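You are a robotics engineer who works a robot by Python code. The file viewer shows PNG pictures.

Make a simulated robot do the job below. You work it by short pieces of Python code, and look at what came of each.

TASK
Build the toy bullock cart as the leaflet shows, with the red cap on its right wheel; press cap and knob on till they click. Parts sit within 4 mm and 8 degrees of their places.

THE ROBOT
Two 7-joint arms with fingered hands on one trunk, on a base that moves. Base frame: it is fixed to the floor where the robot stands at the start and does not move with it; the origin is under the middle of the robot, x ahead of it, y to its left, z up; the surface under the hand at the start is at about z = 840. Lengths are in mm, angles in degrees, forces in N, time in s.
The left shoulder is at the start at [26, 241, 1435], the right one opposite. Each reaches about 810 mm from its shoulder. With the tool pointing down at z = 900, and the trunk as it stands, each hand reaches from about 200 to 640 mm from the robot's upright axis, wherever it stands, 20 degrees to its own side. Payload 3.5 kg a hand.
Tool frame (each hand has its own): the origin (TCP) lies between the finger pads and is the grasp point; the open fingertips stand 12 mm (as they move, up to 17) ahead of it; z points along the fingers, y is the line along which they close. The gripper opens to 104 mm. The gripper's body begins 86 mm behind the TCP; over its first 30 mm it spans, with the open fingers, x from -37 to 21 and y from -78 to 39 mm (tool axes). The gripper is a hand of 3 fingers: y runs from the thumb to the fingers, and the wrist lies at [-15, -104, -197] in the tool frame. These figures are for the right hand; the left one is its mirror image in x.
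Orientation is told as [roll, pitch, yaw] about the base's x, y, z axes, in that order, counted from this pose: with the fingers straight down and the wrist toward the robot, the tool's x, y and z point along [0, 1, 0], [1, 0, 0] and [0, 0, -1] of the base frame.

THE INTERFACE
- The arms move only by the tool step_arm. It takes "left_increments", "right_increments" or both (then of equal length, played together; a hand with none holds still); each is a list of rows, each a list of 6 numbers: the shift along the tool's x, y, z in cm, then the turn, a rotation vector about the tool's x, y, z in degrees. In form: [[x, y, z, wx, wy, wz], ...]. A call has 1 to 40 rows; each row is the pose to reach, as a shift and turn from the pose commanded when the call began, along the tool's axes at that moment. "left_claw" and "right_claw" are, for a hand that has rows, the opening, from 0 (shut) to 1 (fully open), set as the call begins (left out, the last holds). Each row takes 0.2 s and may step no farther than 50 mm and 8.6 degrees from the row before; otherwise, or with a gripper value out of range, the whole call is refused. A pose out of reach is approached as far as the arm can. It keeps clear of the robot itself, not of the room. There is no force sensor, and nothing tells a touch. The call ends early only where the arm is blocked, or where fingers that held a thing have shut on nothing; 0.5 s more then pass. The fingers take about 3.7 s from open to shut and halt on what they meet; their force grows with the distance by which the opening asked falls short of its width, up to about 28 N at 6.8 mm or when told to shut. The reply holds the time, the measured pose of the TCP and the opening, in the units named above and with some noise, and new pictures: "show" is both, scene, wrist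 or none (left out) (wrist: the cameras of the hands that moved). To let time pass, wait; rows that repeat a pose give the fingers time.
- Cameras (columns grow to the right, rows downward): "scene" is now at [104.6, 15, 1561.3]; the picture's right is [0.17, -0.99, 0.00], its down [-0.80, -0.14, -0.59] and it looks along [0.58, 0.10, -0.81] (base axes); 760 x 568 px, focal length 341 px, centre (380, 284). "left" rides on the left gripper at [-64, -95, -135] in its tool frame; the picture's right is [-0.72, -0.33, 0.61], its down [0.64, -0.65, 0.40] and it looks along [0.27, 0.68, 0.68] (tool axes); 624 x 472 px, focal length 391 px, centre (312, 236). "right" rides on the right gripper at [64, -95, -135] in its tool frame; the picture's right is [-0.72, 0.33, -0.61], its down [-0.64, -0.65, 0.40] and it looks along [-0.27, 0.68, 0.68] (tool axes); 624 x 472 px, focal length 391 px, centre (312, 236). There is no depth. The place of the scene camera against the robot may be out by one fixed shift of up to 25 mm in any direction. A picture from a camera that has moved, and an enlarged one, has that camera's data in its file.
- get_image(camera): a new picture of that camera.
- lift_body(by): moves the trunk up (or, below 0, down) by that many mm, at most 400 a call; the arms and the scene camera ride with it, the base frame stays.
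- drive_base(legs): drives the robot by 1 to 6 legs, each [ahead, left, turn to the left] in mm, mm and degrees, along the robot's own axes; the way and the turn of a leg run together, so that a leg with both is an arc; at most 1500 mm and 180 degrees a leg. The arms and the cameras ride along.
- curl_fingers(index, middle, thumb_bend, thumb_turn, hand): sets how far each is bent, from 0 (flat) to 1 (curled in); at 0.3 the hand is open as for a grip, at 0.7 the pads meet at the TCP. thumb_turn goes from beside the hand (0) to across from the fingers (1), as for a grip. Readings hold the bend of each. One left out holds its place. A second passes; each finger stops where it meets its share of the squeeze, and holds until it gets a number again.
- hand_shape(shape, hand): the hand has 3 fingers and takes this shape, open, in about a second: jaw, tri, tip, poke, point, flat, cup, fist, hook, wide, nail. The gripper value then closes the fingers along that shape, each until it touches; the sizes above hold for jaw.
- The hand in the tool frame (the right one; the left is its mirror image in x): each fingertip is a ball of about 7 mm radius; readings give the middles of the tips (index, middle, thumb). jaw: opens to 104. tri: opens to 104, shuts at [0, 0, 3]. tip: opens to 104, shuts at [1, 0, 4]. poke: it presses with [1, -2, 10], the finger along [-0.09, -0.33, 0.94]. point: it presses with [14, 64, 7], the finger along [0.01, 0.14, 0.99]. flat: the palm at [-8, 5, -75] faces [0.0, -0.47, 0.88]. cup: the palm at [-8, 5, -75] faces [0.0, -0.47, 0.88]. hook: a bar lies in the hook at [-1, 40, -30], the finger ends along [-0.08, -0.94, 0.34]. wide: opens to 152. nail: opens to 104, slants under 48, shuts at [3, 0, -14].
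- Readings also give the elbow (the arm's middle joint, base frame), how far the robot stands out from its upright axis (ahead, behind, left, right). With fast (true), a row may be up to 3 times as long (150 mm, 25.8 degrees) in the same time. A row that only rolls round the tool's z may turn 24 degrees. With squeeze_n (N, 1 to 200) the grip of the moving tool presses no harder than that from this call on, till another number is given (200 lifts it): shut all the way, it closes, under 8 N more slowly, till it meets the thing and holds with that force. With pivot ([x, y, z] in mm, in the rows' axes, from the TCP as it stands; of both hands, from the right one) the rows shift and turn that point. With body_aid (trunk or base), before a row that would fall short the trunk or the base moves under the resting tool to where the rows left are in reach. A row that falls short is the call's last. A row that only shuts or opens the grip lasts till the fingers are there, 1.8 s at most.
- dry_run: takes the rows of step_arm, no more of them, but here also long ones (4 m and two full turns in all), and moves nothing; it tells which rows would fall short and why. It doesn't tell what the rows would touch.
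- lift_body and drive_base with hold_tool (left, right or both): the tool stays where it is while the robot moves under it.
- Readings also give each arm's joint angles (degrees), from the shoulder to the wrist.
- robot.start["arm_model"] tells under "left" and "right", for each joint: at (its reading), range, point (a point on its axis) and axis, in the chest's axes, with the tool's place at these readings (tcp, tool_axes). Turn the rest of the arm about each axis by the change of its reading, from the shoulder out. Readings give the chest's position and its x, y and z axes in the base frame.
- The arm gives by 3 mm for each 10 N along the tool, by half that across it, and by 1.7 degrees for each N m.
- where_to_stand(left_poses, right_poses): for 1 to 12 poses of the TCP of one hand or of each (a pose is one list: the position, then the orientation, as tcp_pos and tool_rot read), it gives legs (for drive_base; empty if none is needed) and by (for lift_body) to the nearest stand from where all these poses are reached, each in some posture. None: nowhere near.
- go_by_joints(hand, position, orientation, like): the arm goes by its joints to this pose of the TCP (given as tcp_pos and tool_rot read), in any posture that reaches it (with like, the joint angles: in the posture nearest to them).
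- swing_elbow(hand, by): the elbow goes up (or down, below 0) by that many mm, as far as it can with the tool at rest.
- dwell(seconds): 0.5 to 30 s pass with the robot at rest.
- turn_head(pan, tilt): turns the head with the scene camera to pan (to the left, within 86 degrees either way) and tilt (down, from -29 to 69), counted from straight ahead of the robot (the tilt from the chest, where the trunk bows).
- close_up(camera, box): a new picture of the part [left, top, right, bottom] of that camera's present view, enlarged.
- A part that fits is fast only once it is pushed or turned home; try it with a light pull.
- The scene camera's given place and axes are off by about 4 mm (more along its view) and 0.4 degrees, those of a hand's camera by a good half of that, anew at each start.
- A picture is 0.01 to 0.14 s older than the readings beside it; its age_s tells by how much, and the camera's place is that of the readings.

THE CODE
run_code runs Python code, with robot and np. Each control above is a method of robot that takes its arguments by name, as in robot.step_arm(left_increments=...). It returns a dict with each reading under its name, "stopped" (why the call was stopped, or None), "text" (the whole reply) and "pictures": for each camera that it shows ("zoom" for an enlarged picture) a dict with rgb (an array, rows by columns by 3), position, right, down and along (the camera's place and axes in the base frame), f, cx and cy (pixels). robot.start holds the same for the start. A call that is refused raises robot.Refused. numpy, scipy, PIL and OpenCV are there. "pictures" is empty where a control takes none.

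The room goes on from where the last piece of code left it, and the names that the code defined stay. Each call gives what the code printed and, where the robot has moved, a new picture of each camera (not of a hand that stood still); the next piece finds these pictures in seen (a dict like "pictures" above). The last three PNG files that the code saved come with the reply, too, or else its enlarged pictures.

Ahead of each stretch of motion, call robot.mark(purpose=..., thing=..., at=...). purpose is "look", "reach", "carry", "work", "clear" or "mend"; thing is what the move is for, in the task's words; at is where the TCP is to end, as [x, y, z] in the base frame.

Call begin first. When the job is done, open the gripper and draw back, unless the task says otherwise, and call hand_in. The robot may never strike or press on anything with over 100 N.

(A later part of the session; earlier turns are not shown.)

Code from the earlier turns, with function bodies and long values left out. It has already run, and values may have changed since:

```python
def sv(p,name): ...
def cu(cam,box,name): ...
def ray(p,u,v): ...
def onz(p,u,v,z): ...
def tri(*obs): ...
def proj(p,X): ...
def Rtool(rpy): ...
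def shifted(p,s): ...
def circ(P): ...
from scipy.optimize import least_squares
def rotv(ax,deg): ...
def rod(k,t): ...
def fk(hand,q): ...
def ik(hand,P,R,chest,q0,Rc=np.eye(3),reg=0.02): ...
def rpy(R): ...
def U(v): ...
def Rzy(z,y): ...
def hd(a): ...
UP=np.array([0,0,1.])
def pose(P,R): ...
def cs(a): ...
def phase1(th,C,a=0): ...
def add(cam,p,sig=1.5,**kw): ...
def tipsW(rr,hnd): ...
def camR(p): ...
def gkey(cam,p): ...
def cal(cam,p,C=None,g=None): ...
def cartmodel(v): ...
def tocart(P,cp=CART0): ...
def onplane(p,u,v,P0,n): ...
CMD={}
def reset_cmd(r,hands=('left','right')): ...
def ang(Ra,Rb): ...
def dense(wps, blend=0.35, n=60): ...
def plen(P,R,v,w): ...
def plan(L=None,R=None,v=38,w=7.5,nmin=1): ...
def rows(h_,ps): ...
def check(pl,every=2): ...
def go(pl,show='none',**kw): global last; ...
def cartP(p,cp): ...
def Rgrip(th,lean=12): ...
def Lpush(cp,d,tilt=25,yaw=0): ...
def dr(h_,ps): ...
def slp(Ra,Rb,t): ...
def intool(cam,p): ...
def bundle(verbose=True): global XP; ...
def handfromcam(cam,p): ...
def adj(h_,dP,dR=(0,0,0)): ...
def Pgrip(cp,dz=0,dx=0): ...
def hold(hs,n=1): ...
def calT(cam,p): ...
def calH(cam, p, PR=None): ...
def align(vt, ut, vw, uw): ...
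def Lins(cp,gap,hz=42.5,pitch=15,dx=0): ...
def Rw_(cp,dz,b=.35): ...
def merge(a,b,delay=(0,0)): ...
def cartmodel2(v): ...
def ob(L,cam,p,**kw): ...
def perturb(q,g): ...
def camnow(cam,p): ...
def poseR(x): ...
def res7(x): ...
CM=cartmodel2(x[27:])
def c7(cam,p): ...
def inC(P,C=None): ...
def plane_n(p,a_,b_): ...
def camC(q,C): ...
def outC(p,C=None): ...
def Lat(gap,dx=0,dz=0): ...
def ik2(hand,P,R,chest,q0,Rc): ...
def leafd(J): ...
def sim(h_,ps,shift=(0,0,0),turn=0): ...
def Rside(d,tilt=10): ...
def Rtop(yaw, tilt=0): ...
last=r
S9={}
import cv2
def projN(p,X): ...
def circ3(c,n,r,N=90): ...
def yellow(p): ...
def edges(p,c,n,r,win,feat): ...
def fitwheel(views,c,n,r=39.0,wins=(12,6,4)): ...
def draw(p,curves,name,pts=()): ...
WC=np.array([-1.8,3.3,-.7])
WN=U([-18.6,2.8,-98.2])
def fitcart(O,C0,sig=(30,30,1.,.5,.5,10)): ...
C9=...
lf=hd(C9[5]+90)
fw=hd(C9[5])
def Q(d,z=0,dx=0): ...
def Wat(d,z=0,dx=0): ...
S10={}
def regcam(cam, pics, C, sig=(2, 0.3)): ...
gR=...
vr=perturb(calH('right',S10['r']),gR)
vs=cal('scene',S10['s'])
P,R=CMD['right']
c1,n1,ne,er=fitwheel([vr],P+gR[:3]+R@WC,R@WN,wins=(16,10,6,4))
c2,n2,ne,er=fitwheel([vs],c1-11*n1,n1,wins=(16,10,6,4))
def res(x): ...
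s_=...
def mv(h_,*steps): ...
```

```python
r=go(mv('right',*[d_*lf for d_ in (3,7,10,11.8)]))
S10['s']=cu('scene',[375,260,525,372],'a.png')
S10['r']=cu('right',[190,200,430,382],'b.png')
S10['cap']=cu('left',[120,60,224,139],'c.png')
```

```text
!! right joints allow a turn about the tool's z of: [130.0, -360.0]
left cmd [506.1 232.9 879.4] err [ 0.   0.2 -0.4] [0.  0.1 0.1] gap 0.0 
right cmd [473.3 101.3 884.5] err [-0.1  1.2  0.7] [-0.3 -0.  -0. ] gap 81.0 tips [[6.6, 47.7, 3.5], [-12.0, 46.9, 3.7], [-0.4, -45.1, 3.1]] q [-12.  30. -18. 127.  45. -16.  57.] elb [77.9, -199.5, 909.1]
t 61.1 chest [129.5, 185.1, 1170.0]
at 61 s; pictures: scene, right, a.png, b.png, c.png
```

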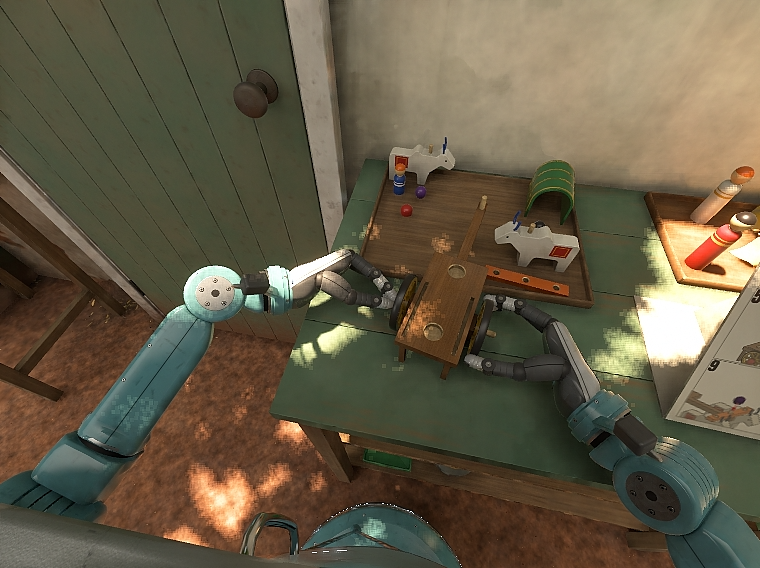

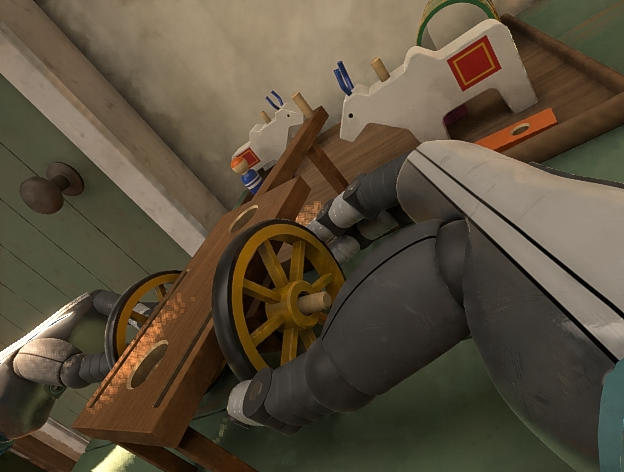

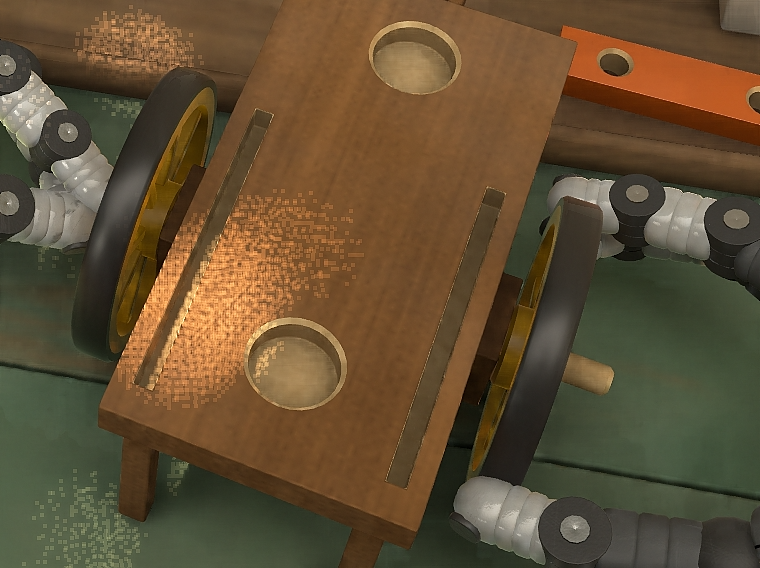

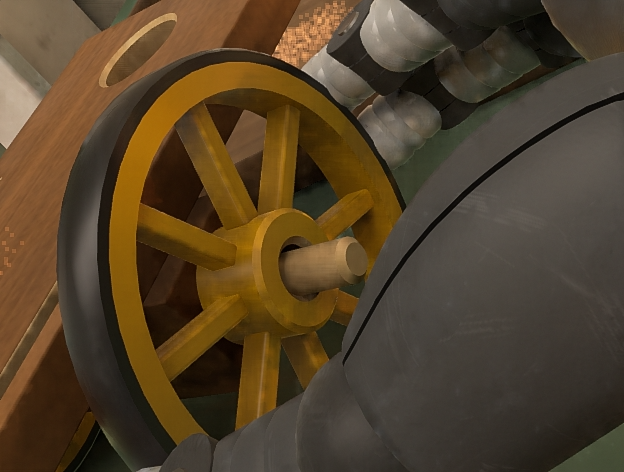

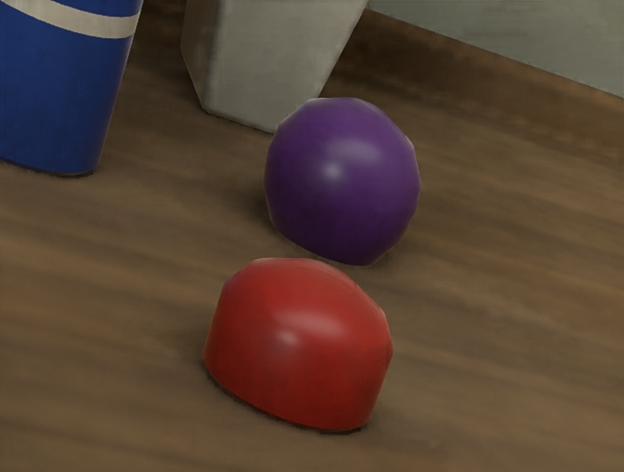

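```python
S10['t']=cu('scene',[370,135,490,225],'a.png')
# finger joints from the present view of the right hand
vs=cal('scene',seen['scene']);P,R=CMD['left'];vsl=cal('scene',S9['c'])
print('left shut: PIP,DIP,thumbIP',[R.T@(onplane(vsl,*uv,P+R@[x_,0,0],R[:,0])-P) for uv,x_ in (((53,74),-18),((105,135),-15),((49,201),-10))])
P,R=CMD['right'];S10['h']=cu('scene',[455,280,625,407],'b.png')
```

```text
left shut: PIP,DIP,thumbIP [array([-18. ,  22.6, -33.9]), array([-15. ,  13.9, -10.5]), array([-10., -14., -17.])]
at 61 s; pictures: a.png, b.png
```

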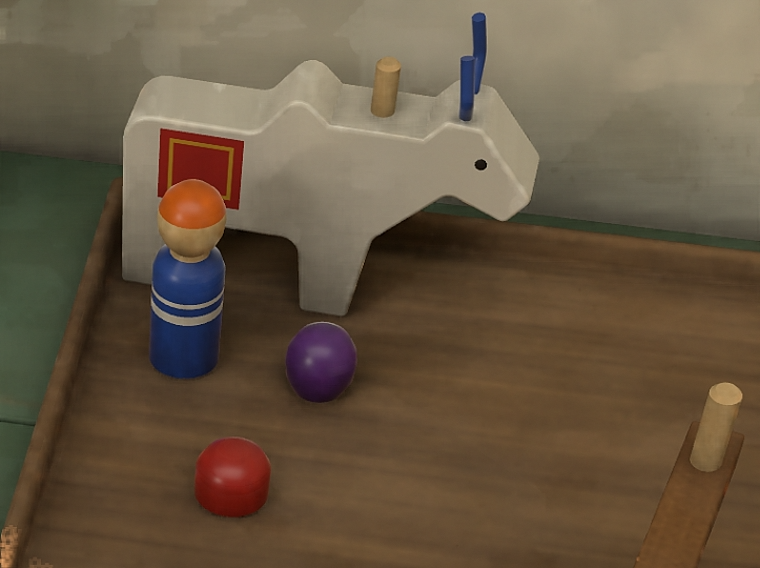

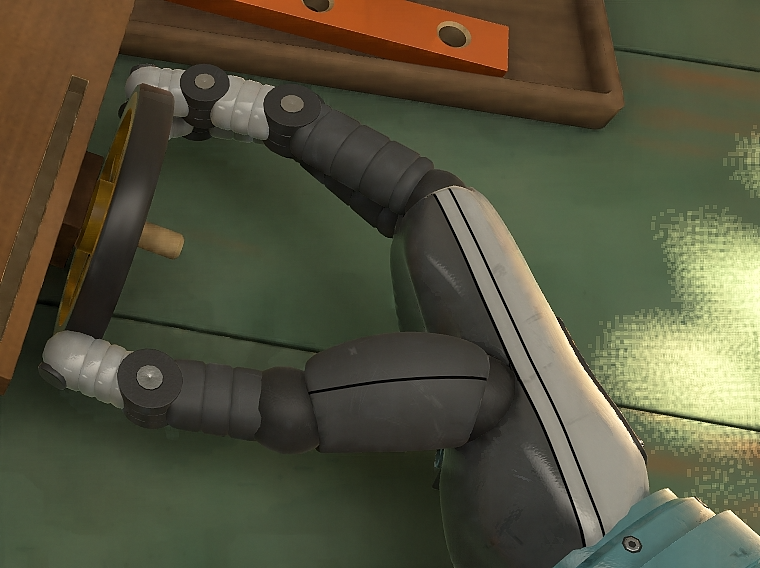

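```python
vt=cal('scene',S10['t']);vl=calH('left',S10['cap'])
print('cap base',tri((vt,232,491),(vl,286,391)),onz(vt,232,517,845.5),'knob',tri((vt,321,362),(vl,342,178)),'driver front',onz(vt,184,377,845.5))
CAP=np.array([731.5,231,852.3]);Rcap=Rtop(50,7);Pcap=CAP-Rcap@[-2.3,0,3.5]
P,R=CMD['right']
robot.mark(purpose='clear',thing='right wheel',at=(P-28*lf+8*UP).tolist())
r=go(mv('right',0*lf,0*lf,0*lf,-5*lf,-15*lf+2*UP,-25*lf+12*UP),right_claw=0.98)
w_=[([490,80,955],slp(R,Rcap,.3)),([590,185,965],slp(R,Rtop(35,7),.85)),(Pcap+[-25,0,72],Rcap),(Pcap+[0,0,24],Rcap)]
sim('right',w_);pl=plan(R=w_);print(len(pl['right']));print(robot.dry_run(right_increments=rows('right',pl['right']))['text'])
```

```text
cap base (array([729.7, 229.8, 845.8]), [0.6, 0.6]) [719.7 228.9 845.5] knob (array([780.9, 209.2, 856.3]), [0.0, 0.0]) driver front [780.4 251.1 845.5]
!! right joints allow a turn about the tool's z of: [130.0, -360.0]
left cmd [506.1 232.9 879.4] err [ 0.   0.2 -0.4] [0.  0.1 0.1] gap 0.0 
right cmd [467.8  77.  896.5] err [-0.9  2.9  0.5] [-0.3  0.1 -0. ] gap 99.2 tips [[6.0, 58.2, 2.9], [-11.1, 58.5, 4.5], [-0.3, -57.8, 2.4]] q [-15.  35. -15. 130.  48. -14.  59.] elb [75.1, -224.5, 928.8]
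t 64.1 chest [129.5, 185.2, 1170.0]
   [490  80 955] q [  9  49 -17 137  51 -40  57] 0.0 elb [ 178. -276.  961.] wr [ 379.  -96. 1036.] leaf 118 table 102
   [590 185 965] q [ 68  20 -56 109  41 -84  42] 0.0 elb [ 406. -136. 1028.] wr [ 500.   98. 1150.] leaf 111 table 127
   [704. 233. 927.] q [ 82   3 -67  61  56 -63   1] 0.0 elb [ 442.  -45. 1088.] wr [ 630.  158. 1125.] leaf 113 table 197
   [729. 233. 879.] q [ 84  -1 -79  46  68 -50  -5] 0.0 elb [ 442.  -22. 1097.] wr [ 655.  158. 1077.] leaf 161 table 238
17
every row is in reach
right fingertips at the last pose, as now bent (base frame): [[762.0, 283.0, 877.0], [775.0, 273.0, 878.0], [692.0, 191.0, 879.0]]
at 64 s; pictures: scene, right
```

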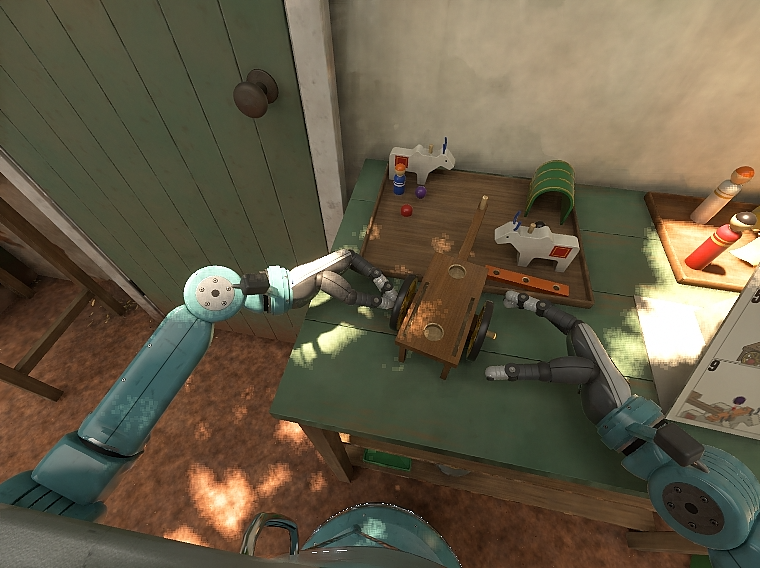

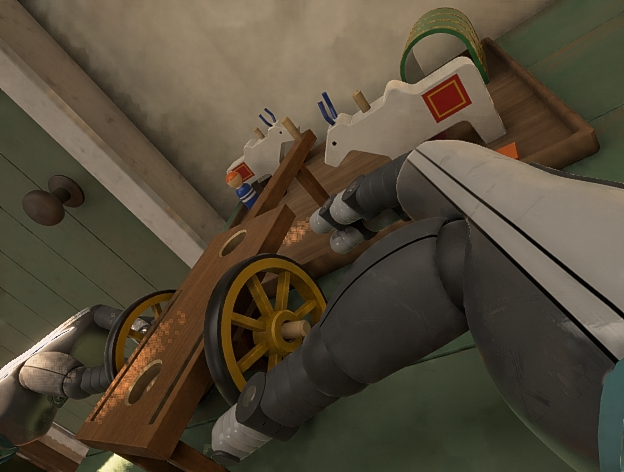

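```python
adj('right',[0,1.8,.9],[-.2,0,0])
CAP=np.array([730.4,230,852.5]);Pcap=CAP-Rcap@[-2.3,0,3.5]
w_=[([485,75,958],slp(R,Rcap,.3)),([590,185,965],slp(R,Rtop(35,7),.85)),(Pcap+[-25,0,72],Rcap),(Pcap+[0,0,24],Rcap)]
robot.mark(purpose='reach',thing='red cap',at=Pcap.tolist())
r=go(plan(R=w_),right_claw=0.29)
S11={}
S11['r']=cu('right',[230,200,430,351],'b.png')
S11['l']=cu('left',[95,20,245,133],'c.png')
P,R=CMD['right'];tw=[P+R@np.array(t) for t in last['right_fingertips']]
cv=[circ3([730.4,230,845.5],UP,11),circ3([730.4,230,855.5],UP,11)]
draw(calH('right',S11['r']),cv,'b.png',tw);draw(calH('left',S11['l']),cv,'c.png',tw)
```

```text
!! right joints allow a turn about the tool's z of: [70.0, -20.0]
left cmd [506.1 232.9 879.4] err [-0.1  0.  -0.3] [0.  0.1 0.1] gap 0.0 
right cmd [728.3 231.7 879.7] err [-0.7  0.7 -0.3] [ 0.2 -0.1  0.3] gap 31.1 tips [[6.0, 21.7, 3.7], [-10.9, 22.0, 3.9], [-0.5, -23.0, 2.8]] q [ 78.  -2. -64.  47.  55. -56.  -8.] elb [435.0, -16.4, 1074.1]
t 68.0 chest [129.5, 185.1, 1169.8]
at 68 s; pictures: scene, right, b.png, c.png
```

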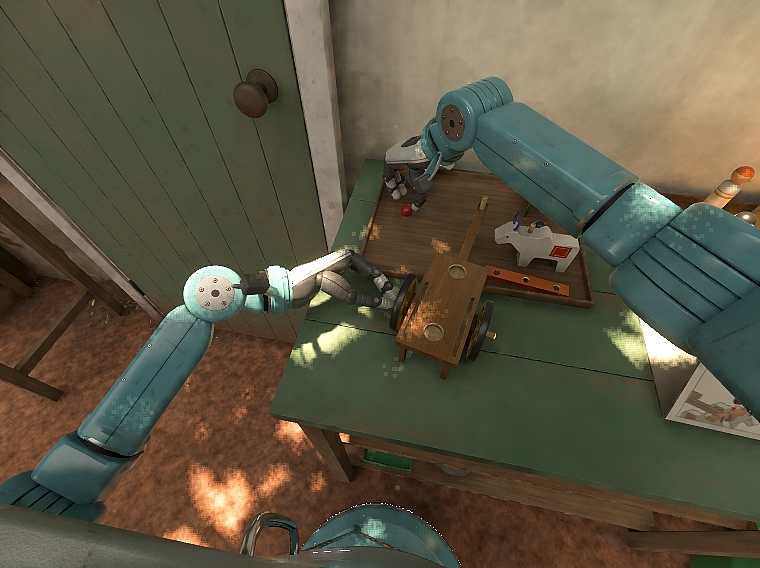

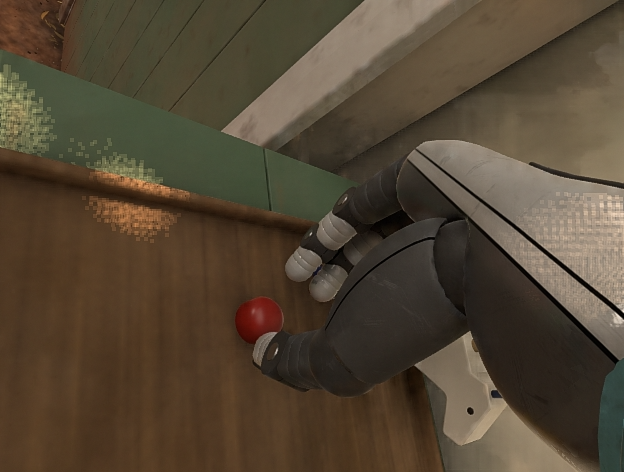

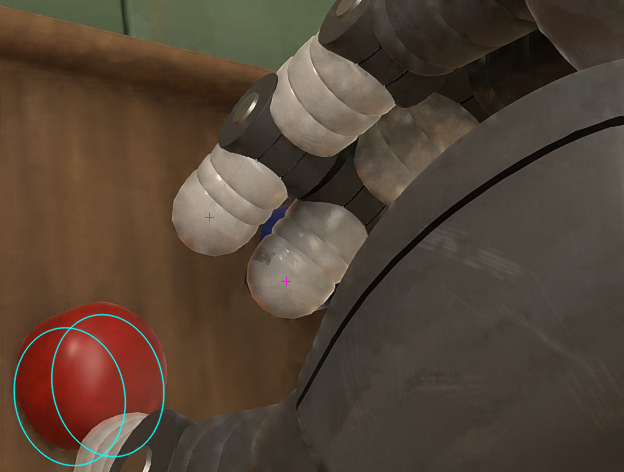

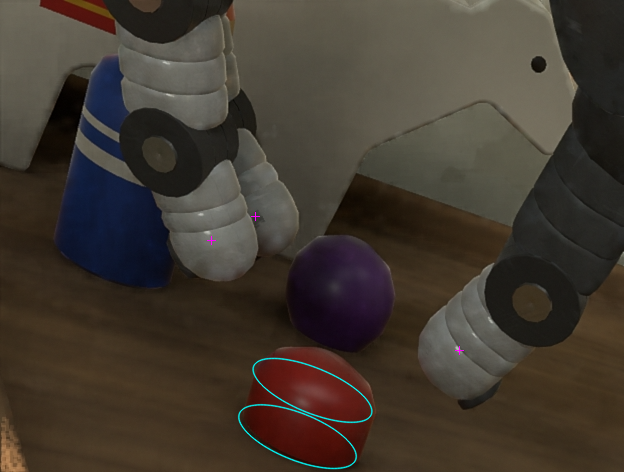

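```python
Pc_=Pcap+[0.3,1.0,0.4]
r=go(plan(R=[(Pc_,Rcap)],v=12))
r=go(hold(['right']),right_claw=0,squeeze_n=8)
S11['r']=cu('right',[230,230,430,381],'b.png')
S11['l']=cu('left',[95,50,245,163],'c.png')
```

```text
!! right joints allow a turn about the tool's z of: [70.0, -10.0]
left cmd [506.1 232.9 879.4] err [-0.2  0.  -0.3] [0.  0.1 0.1] gap 0.0 
right cmd [728.6 232.7 856.1] err [-0.2  1.   1.9] [ 0.4 -0.3  0.2] gap 31.1 tips [[5.7, 20.5, 4.9], [-10.9, 22.0, 3.9], [-0.5, -23.0, 2.8]] q [ 80.  -3. -72.  44.  61. -50.  -8.] elb [433.4, -13.8, 1077.9]
t 69.2 chest [129.2, 185.1, 1170.3]
!! right joints allow a turn about the tool's z of: [70.0, -10.0]
left cmd [506.1 232.9 879.4] err [-0.2  0.2 -0.3] [0.  0.1 0.1] gap 0.0 
right cmd [728.6 232.7 856.1] err [1.  3.  2.1] [ 0.6 -0.2  0.1] gap 16.3 tips [[5.8, 11.4, 3.9], [-11.5, 13.3, 2.8], [-0.2, -17.4, 1.9]] q [ 80.  -3. -72.  44.  61. -50.  -8.] elb [437.0, -15.5, 1075.3]
t 70.9 chest [129.3, 185.2, 1170.2]
at 71 s; pictures: scene, right, b.png, c.png
```

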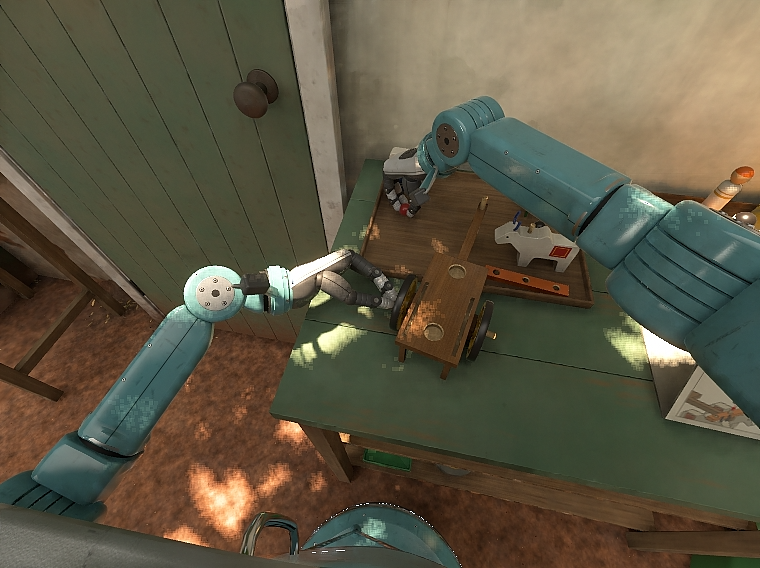

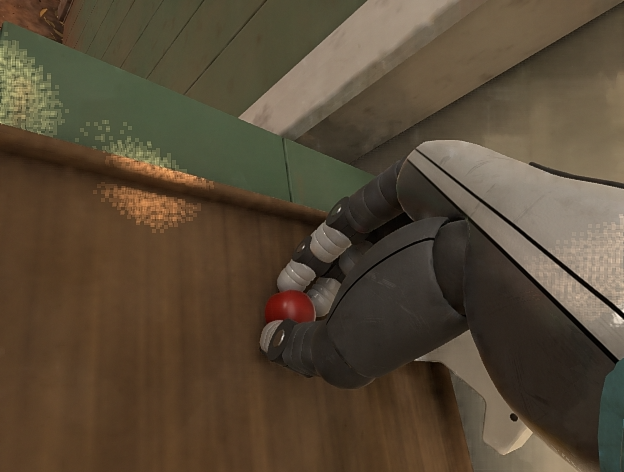

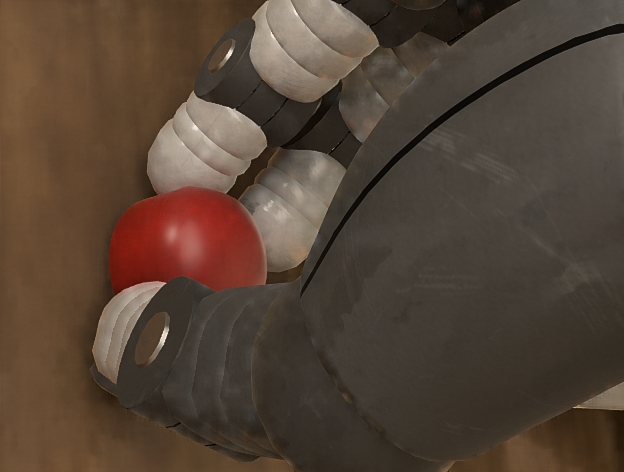

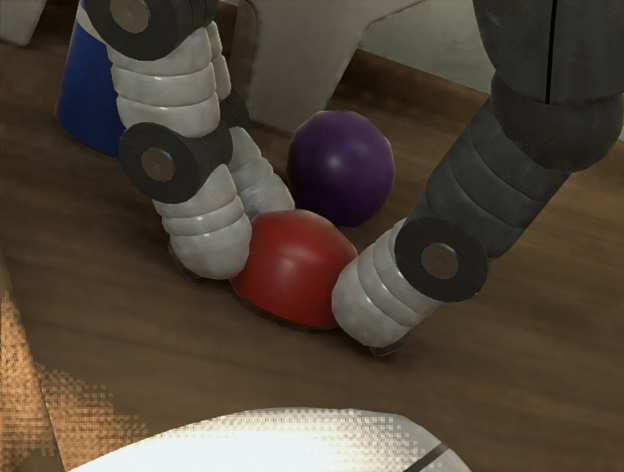

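```python
robot.mark(purpose='carry',thing='red cap',at=Q(-85).tolist())
r=go(plan(R=[(Pc_+[0,0,25],Rcap),(Pc_+[-25,-3,55],Rcap)],v=16))
S11['r']=cu('right',[230,260,370,366],'b.png')
P,R=CMD['right'];u,v=proj(calH('left',seen['left'] if 'left' in seen else S9['l']),P)
S11['l']=cu('left',[int(u-52),max(0,int(v-40)),int(u+52),max(0,int(v-40))+79],'c.png')
u,v=proj(cal('scene',seen['scene']),P)
S11['s']=cu('scene',[int(u-50),int(v-37),int(u+50),int(v+38)],'a.png')
```

```text
!! right joints allow a turn about the tool's z of: [90.0, -30.0]
left cmd [506.1 232.9 879.4] err [-0.1  0.2 -0.3] [0.  0.1 0.1] gap 0.0 
right cmd [703.6 229.7 911.1] err [0.1 1.3 1. ] [ 0.2 -0.2 -0. ] gap 14.4 tips [[5.8, 11.4, 3.9], [-11.3, 12.9, 3.6], [0.0, -17.2, 3.3]] q [ 84.   5. -76.  62.  61. -57.   4.] elb [443.6, -57.3, 1099.1]
t 72.5 chest [129.4, 185.1, 1170.0]
at 72 s; pictures: scene, right, b.png, c.png, a.png
```

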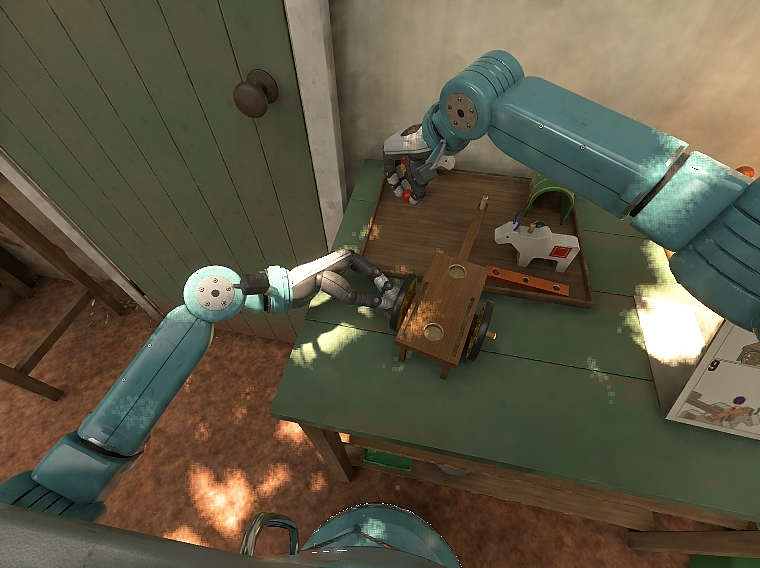

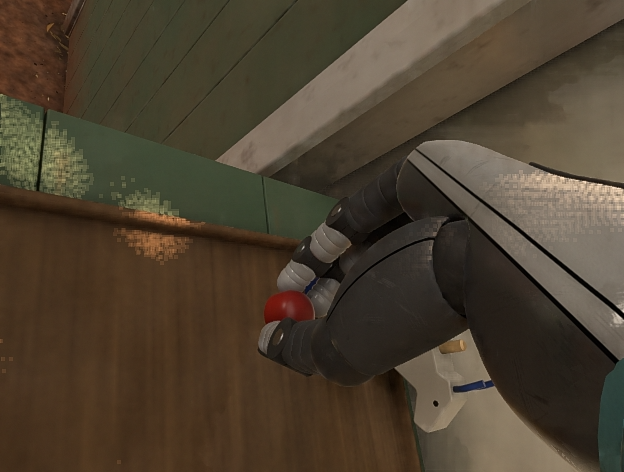

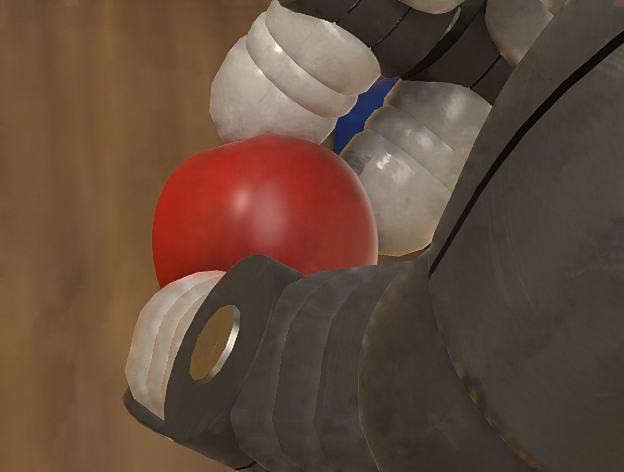

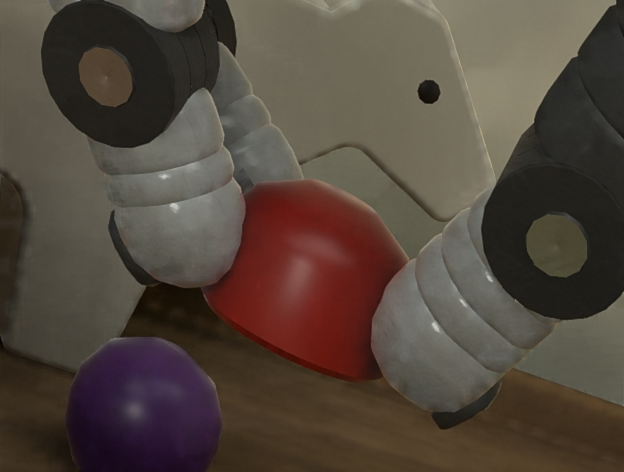

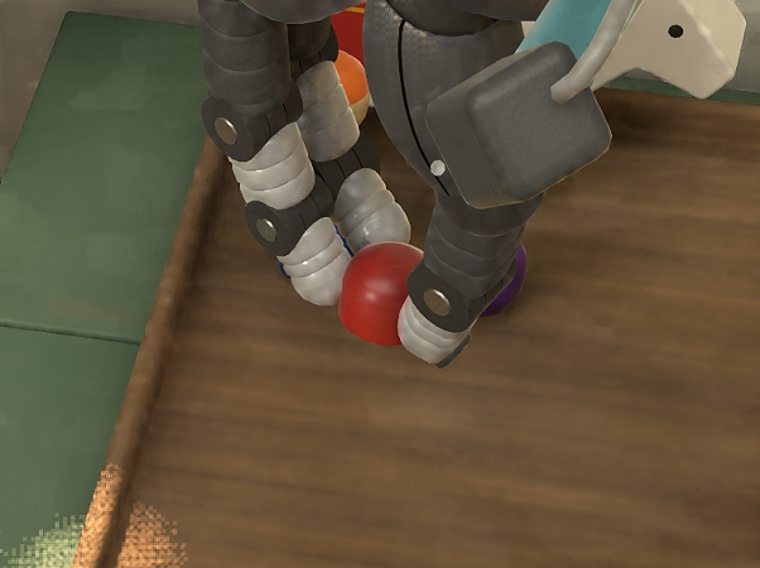

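```python
def mask_red(p):
    im=p['rgb'].astype(float)+1;return (im[...,0]>2.6*im[...,1])&(im[...,0]>35)
def outline(p,mk,near):
    m=cv2.morphologyEx(mk(p).astype(np.uint8),cv2.MORPH_CLOSE,np.ones((3,3)));cs_,_=cv2.findContours(m,cv2.RETR_EXTERNAL,cv2.CHAIN_APPROX_NONE)
    cs_=[c_ for c_ in cs_ if len(c_)>60];uv=proj(p,near)
    c_=max(cs_,key=lambda c_:cv2.pointPolygonTest(c_,tuple(float(v) for v in uv),True))[:,0].astype(float)
    c_+=.5*(c_-c_.mean(0))/np.linalg.norm(c_-c_.mean(0),axis=1)[:,None]
    return c_[::max(1,len(c_)//90)]
from scipy.spatial import ConvexHull
def solid(c,n,prof): return np.concatenate([circ3(np.array(c)+z*U(n),n,r,48) for z,r in prof])
def sdist(p,X,pts):
    H=ConvexHull(projN(p,X));return (pts@H.equations[:,:2].T+H.equations[:,2]).max(1)*np.linalg.norm(X.mean(0)-p['position'])/p['f']
v0=[calH('left',S10['cap']),cal('scene',S10['t'])];o0=[outline(v,mask_red,[730,230,852]) for v in v0]
def prof_(x): return [(0,x[0]-.8),(.8,x[0]),(x[1],x[0]),(x[1]+x[2]*.55,x[0]*x[3]),(x[1]+x[2]*.88,x[0]*x[4]),(x[1]+x[2],1)]
s_=least_squares(lambda x:np.concatenate([sdist(v,solid(x[5:8]+(x[8:11] if i else 0),UP,prof_(x)),o) for i,(v,o) in enumerate(zip(v0,o0))]+[x[8:11]*.3]),[11,10,6,.8,.45,730,230,846,0,0,0],loss='cauchy',f_scale=.2)
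print(s_.x.round(2).tolist(),np.median(np.abs(s_.fun)));PCAP=prof_(s_.x)
def fitsolid(views,mk,prof,c,n,wn=.02,shift=0):
    O=[outline(v,mk,np.array(c)+7*U(n)) for v in views];n=U(n);a_=U(np.cross(n,[.3,.5,.81]));b_=np.cross(n,a_)
    def res(x):
        out=[x[3:5]*wn]
        for i,(v,o) in enumerate(zip(views,O)):
            sh=x[5+3*i:8+3*i];d=sdist(v,solid(x[:3]+sh*shift,n+(x[3]*a_+x[4]*b_)/57.3,prof),o);out+=[np.where(d>0,d,-.3*np.tanh(-d/.3)),sh*.5]
        return np.concatenate(out)
    s=least_squares(res,np.r_[c,0,0,np.zeros(3*len(views))],loss='soft_l1',f_scale=.3)
    return s.x[:3],U(n+(s.x[3]*a_+s.x[4]*b_)/57.3),s.x[5:].reshape(-1,3)*shift
adj('right',[0,.9,.5],[.2,-.1,.1])
P,R=CMD['right'];V=[calH('right',S11['r']),calH('left',S11['l']),cal('scene',S11['s'])]
c_,n_,sh=fitsolid(V,mask_red,PCAP,P+R@[-2,-2,11.5],UP,shift=1);print(R.T@(c_-P),100*R.T@n_,100*n_,sh)
for v,s__,nm in zip(V,sh,'ab'): draw(v,[circ3(c_+s__+z*n_,n_,r_) for z,r_ in PCAP[1:]],nm+'.png')
CB=R.T@(c_+sh[0]-P);CN=R.T@n_
S11['c']=cu('scene',[375,240,545,367],'c.png')
```

```text
[10.74, 9.94, 5.03, 0.87, 0.08, 733.15, 227.98, 843.95, -1.8, 2.63, 0.02] 0.10380985921130055
[-0.8 -0.7 12. ] [-17.    0.2 -98.5] [ 3.7 -3.3 99.9] [[ 0.2  0.8  0.1]
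 [-0.3 -0.2 -0.2]
 [ 0.1 -0.4  0. ]]
at 72 s; pictures: a.png, b.png, c.png
```

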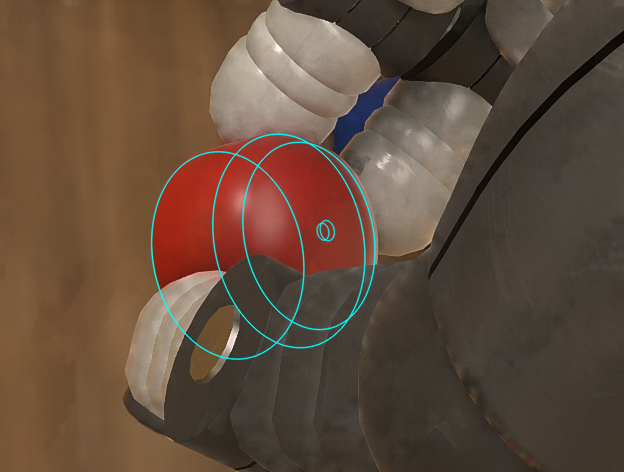

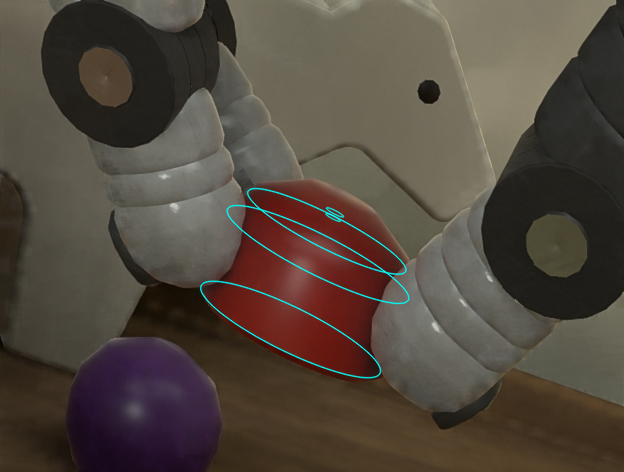

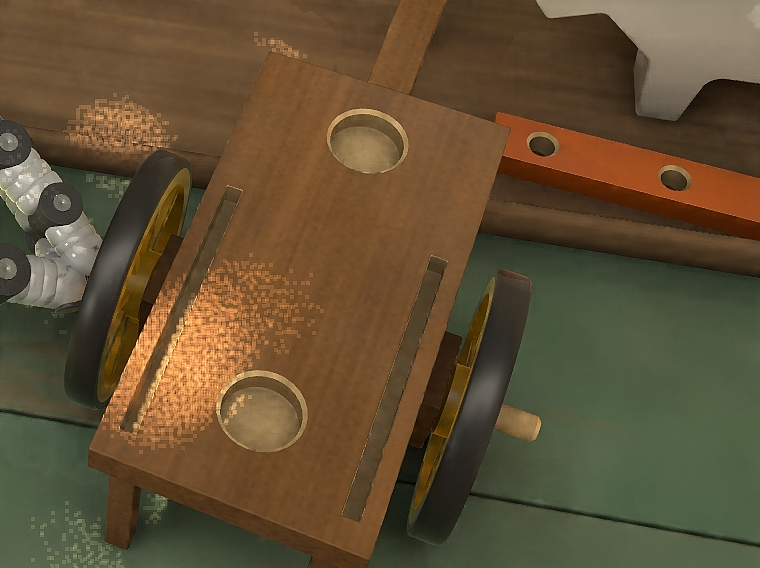

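```python
vs=cal('scene',S11['c'])
C9=fitcart([(vs,dict(dRL=(89,449),dFL=(271,51),dFR=(511,128),seatR=(262,411),seatF=(368,141),slLf=(226,186),slLfi=(242,190),slRf=(431,256),slRfo=(448,261),slRr=(341,516),slRro=(360,522),slLr=(121,430),slLri=(138,436)))],C9)
print(inC(onz(vs,538,429,881.8),C9))
lf=hd(C9[5]+90);fw=hd(C9[5])
CN=U([-15,0.2,-98.8])
Rcs=align(-CN,[0,1,0],lf,fw*cs(5)[0]-UP*cs(5)[1])
def Cat(d,z=0,dx=0): return (Q(-d,z,dx)-Rcs@CB,Rcs)
R0=CMD['right'][1]
w_=[([640,215,960],slp(R0,Rtop(38,7),.7)),([570,160,968],slp(Rtop(35,7),Rcs,.2)),([495,80,950],slp(Rtop(35,7),Rcs,.68)),Cat(90,22),Cat(84,0)]
sim('right',w_);pl=plan(R=w_);print(len(pl['right']));print(robot.dry_run(right_increments=rows('right',pl['right']))['text'])
for P,R in pl['right']: print(inC(P+R@CB,C9),end=' ')
r=go(pl)
S12={}
S12['s']=cu('scene',[430,285,556,380],'a.png')
S12['r']=cu('right',[190,220,370,356],'b.png')
S12['r0']=cu('right',[0,130,400,432],'c.png')
```

```text
cart [493.51, 157.06, 841.94, 0.03, -2.17, -14.55] rms 0.81
[ -0.2 -74.8  39.9]
   [640 215 960] q [ 88  14 -77  88  55 -71  30] 0.0 elb [ 444. -101. 1117.] wr [ 556.  152. 1157.] leaf 142 table 263
   [570 160 968] q [ 78  33 -70 117  49 -72  57] 0.0 elb [ 402. -198. 1081.] wr [ 481.   62. 1148.] leaf 125 table 242
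   [495  80 950] q [ 34  66 -49 138  28 -32  97] 0.0 elb [ 227. -322. 1046.] wr [ 380.  -88. 1043.] leaf 131 table 200
   [467.  59. 906.] q [-12  50 -20 131   8  -8 114] 0.0 elb [ 101. -279.  968.] wr [ 317. -106.  930.] leaf 111 table 91
   [468.  65. 884.] q [-11  47 -23 126   7  -5 112] 0.0 elb [ 101. -268.  957.] wr [ 319. -100.  908.] leaf 102 table 69
18
every row is in reach
right fingertips at the last pose, as now bent (base frame): [[481.0, 66.0, 889.0], [480.0, 64.0, 872.0], [452.0, 72.0, 885.0]]
[176.  116.1  62.3] [150.5 101.7  85.3] [125.1  81.3 101.4] [106.6  59.9 106. ] [ 90.   39.4 108.8] [ 77.2  22.3 109.3] [ 66.9   7.2 108.5] [ 57.9  -6.7 106.9] [ 49.7 -20.1 105.1] [ 41.5 -33.6 103.4] [ 33.6 -46.5 101.3] [ 26.3 -57.9  97.9] [ 19.8 -67.4  92.8] [ 14.3 -74.3  85.2] [  9.3 -79.9  76.5] [  4.3 -85.5  67.1] [  0.5 -87.7  53.4] [ -0.  -84.   39.6] !! right joints allow a turn about the tool's z of: [190.0, -360.0]
left cmd [506.1 232.9 879.4] err [-0.1  0.2 -0.3] [0.  0.1 0.1] gap 0.0 
right cmd [468.3  64.8 883.8] err [-1.7 -0.2  0.6] [-0.1  0.   0.1] gap 14.3 tips [[5.5, 13.5, 4.0], [-11.3, 12.9, 3.6], [0.0, -17.2, 3.3]] q [-11.  47. -23. 127.   3.  -5. 116.] elb [104.7, -271.7, 958.3]
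t 76.5 chest [129.3, 185.2, 1170.2]
at 77 s; pictures: scene, right, a.png, b.png, c.png
```

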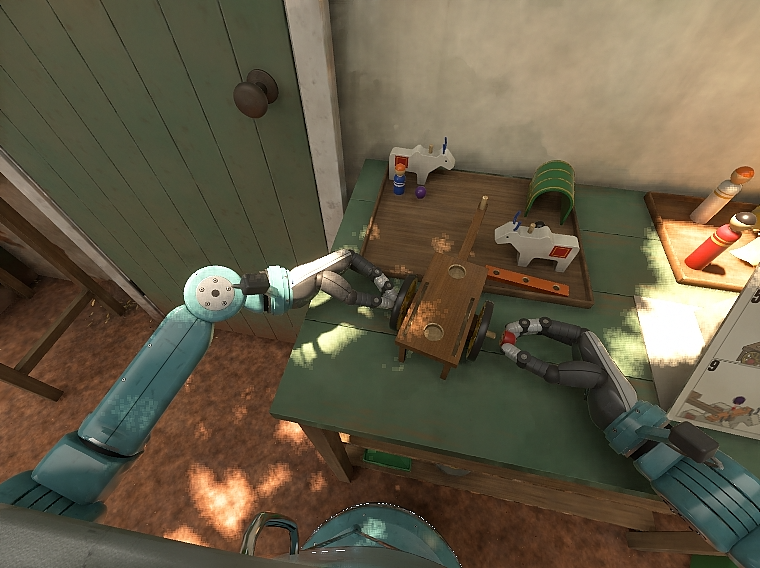

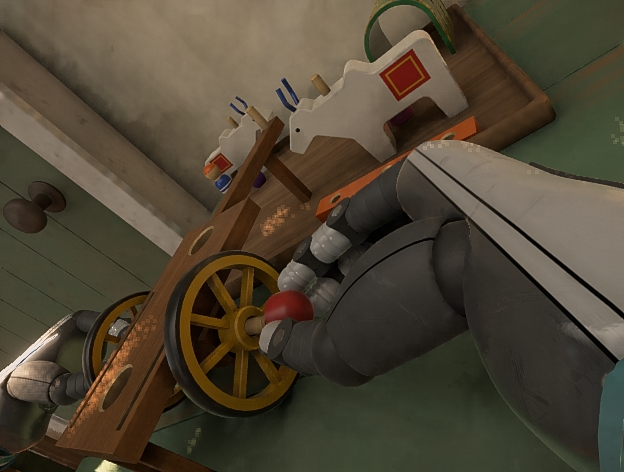

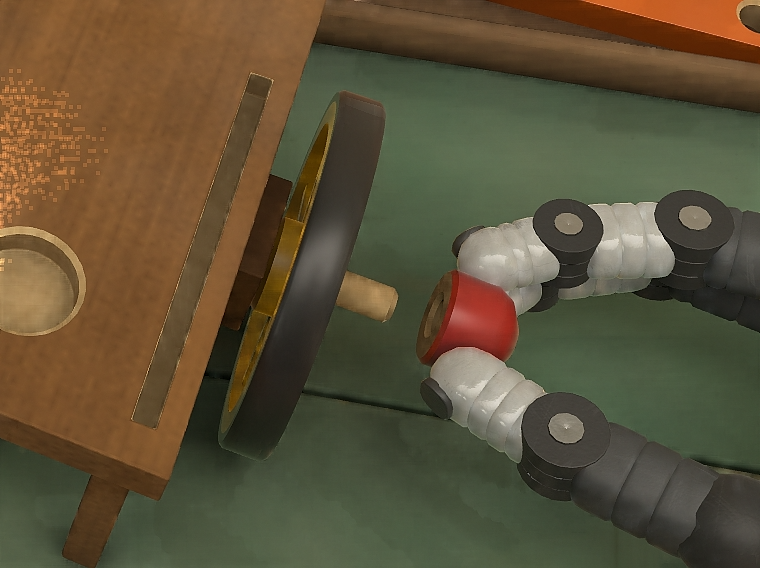

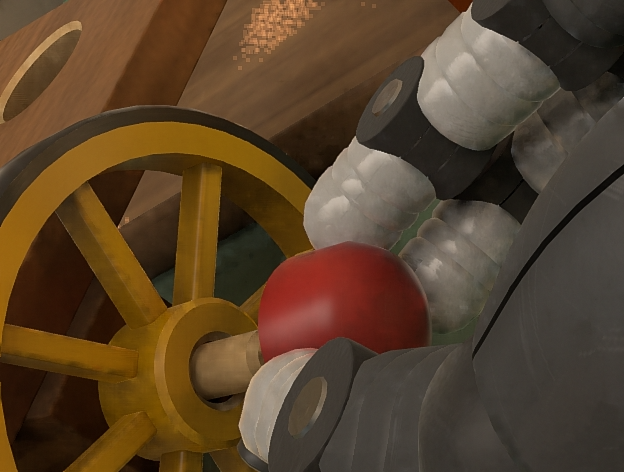

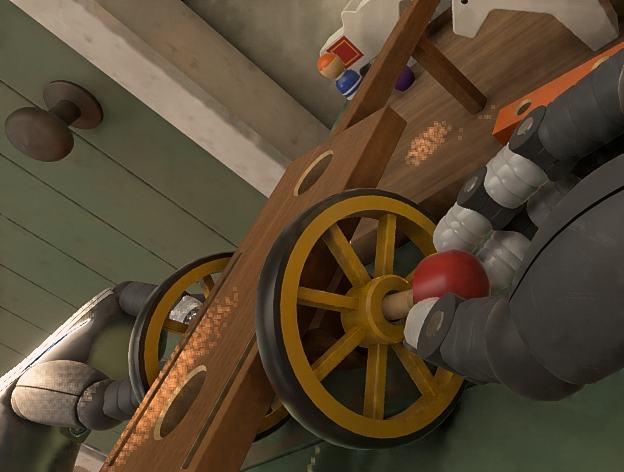

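```python
gR=regcam('right',[(S12['r0'],dict(seatF=(314,173),seatR=(180,402),dFR=(387,106)))],C9)
vr=perturb(calH('right',S12['r']),gR);vr0=perturb(calH('right',S12['r0']),gR);vs=cal('scene',S12['s'])
c1,n1,ne,er=fitwheel([vr0],Q(-59),-lf,wins=(12,6,4));print('wheel outer rim',inC(c1,C9),100*poseR(C9).T@n1,er)
P,R=CMD['right']
cb=tri((vs,434,318),(vr,*proj(calT('right',S12['r']),CB)));print('cap base',inC(cb[0],C9),cb[1])
c_,n_,sh=fitsolid([vr,vs],mask_red,PCAP,cb[0],-lf,wn=.3);print('fit',inC(c_,C9),100*poseR(C9).T@n_)
print('tip',inC(onplane(vs,392,304,Q(0,.3),UP),C9))
ax_=[np.array([Q(-55,.3,-.2),Q(-100,.3,-.2)])]+[circ3(Q(-d_,.3,-.2),lf,4) for d_ in (62,74.8)]
draw(vr,ax_+[circ3(c_+z*n_,n_,r_) for z,r_ in PCAP[1:3]]+[circ3(c1,n1,39)],'b.png',[c_]);draw(vs,ax_+[circ3(c_+z*n_,n_,r_) for z,r_ in PCAP[1:3]],'a.png',[c_])
```

```text
reg right [-1.35, -1.18, 1.05, 0.08, -0.09, -0.1] res [-1.0, 0.3, 0.2, 0.6, 0.6, -1.8]
wheel outer rim [ -0.  -58.3  38.4] [   1.1 -100.    -0.1] 0.036509504563475695
cap base [  0.2 -83.6  39.8] [0.0, 0.0]
fit [  1.  -84.9  40.8] [   0.4 -100.     0.9]
tip [ -0.3 -74.4  39.9]
at 77 s; pictures: b.png, a.png
```

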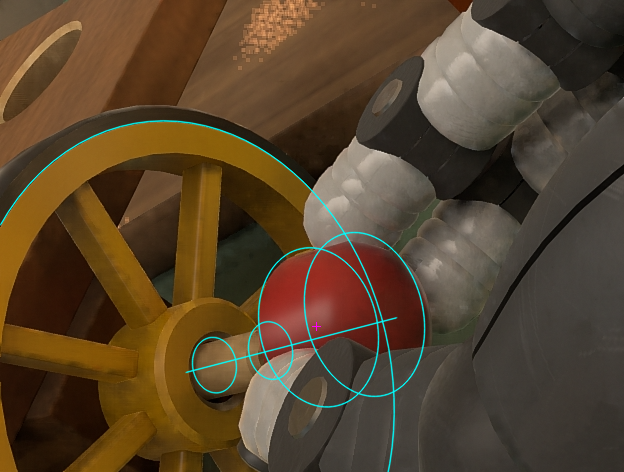

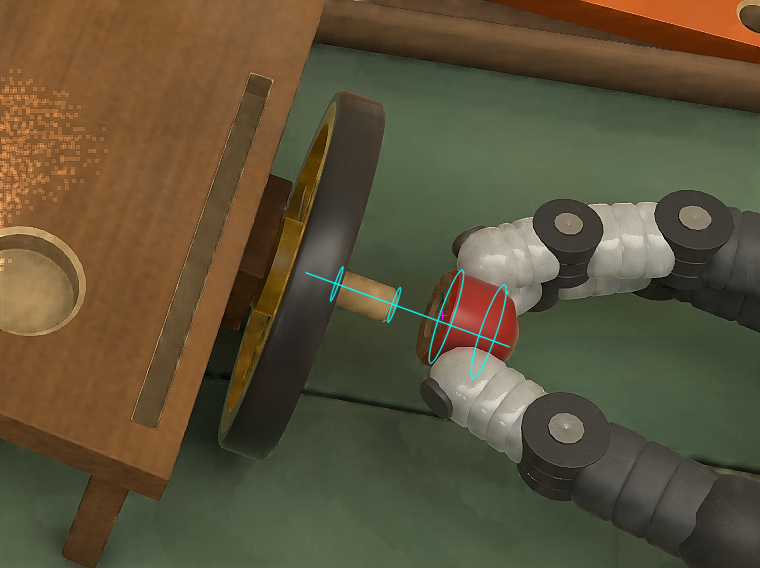

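```python
robot.mark(purpose='work',thing='red cap',at=(CMD['right'][0]+22*lf).tolist())
r=go(mv('right',*[d_*lf-.5*fw-.3*UP for d_ in (3,6.5,9,11,13,15)]))
def look12():
    S12['s']=cu('scene',[365,255,535,382],'a.png');S12['s1']=cu('scene',[430,285,556,380],'c.png');S12['r']=cu('right',[190,220,370,356],'b.png')
look12()
```

```text
!! right joints allow a turn about the tool's z of: [190.0, -360.0]
left cmd [506.1 232.9 879.4] err [-0.1  0.1 -0.4] [0.  0.1 0.1] gap 0.0 
right cmd [471.5  79.5 883.5] err [-0.2 -0.2  0.2] [-0.1  0.   0.1] gap 14.6 tips [[5.6, 12.6, 3.4], [-11.3, 12.9, 3.6], [0.0, -17.2, 3.3]] q [ -8.  45. -26. 126.   2.  -7. 115.] elb [110.7, -261.9, 948.3]
t 78.0 chest [129.4, 185.1, 1170.2]
at 78 s; pictures: scene, right, a.png, c.png, b.png
```

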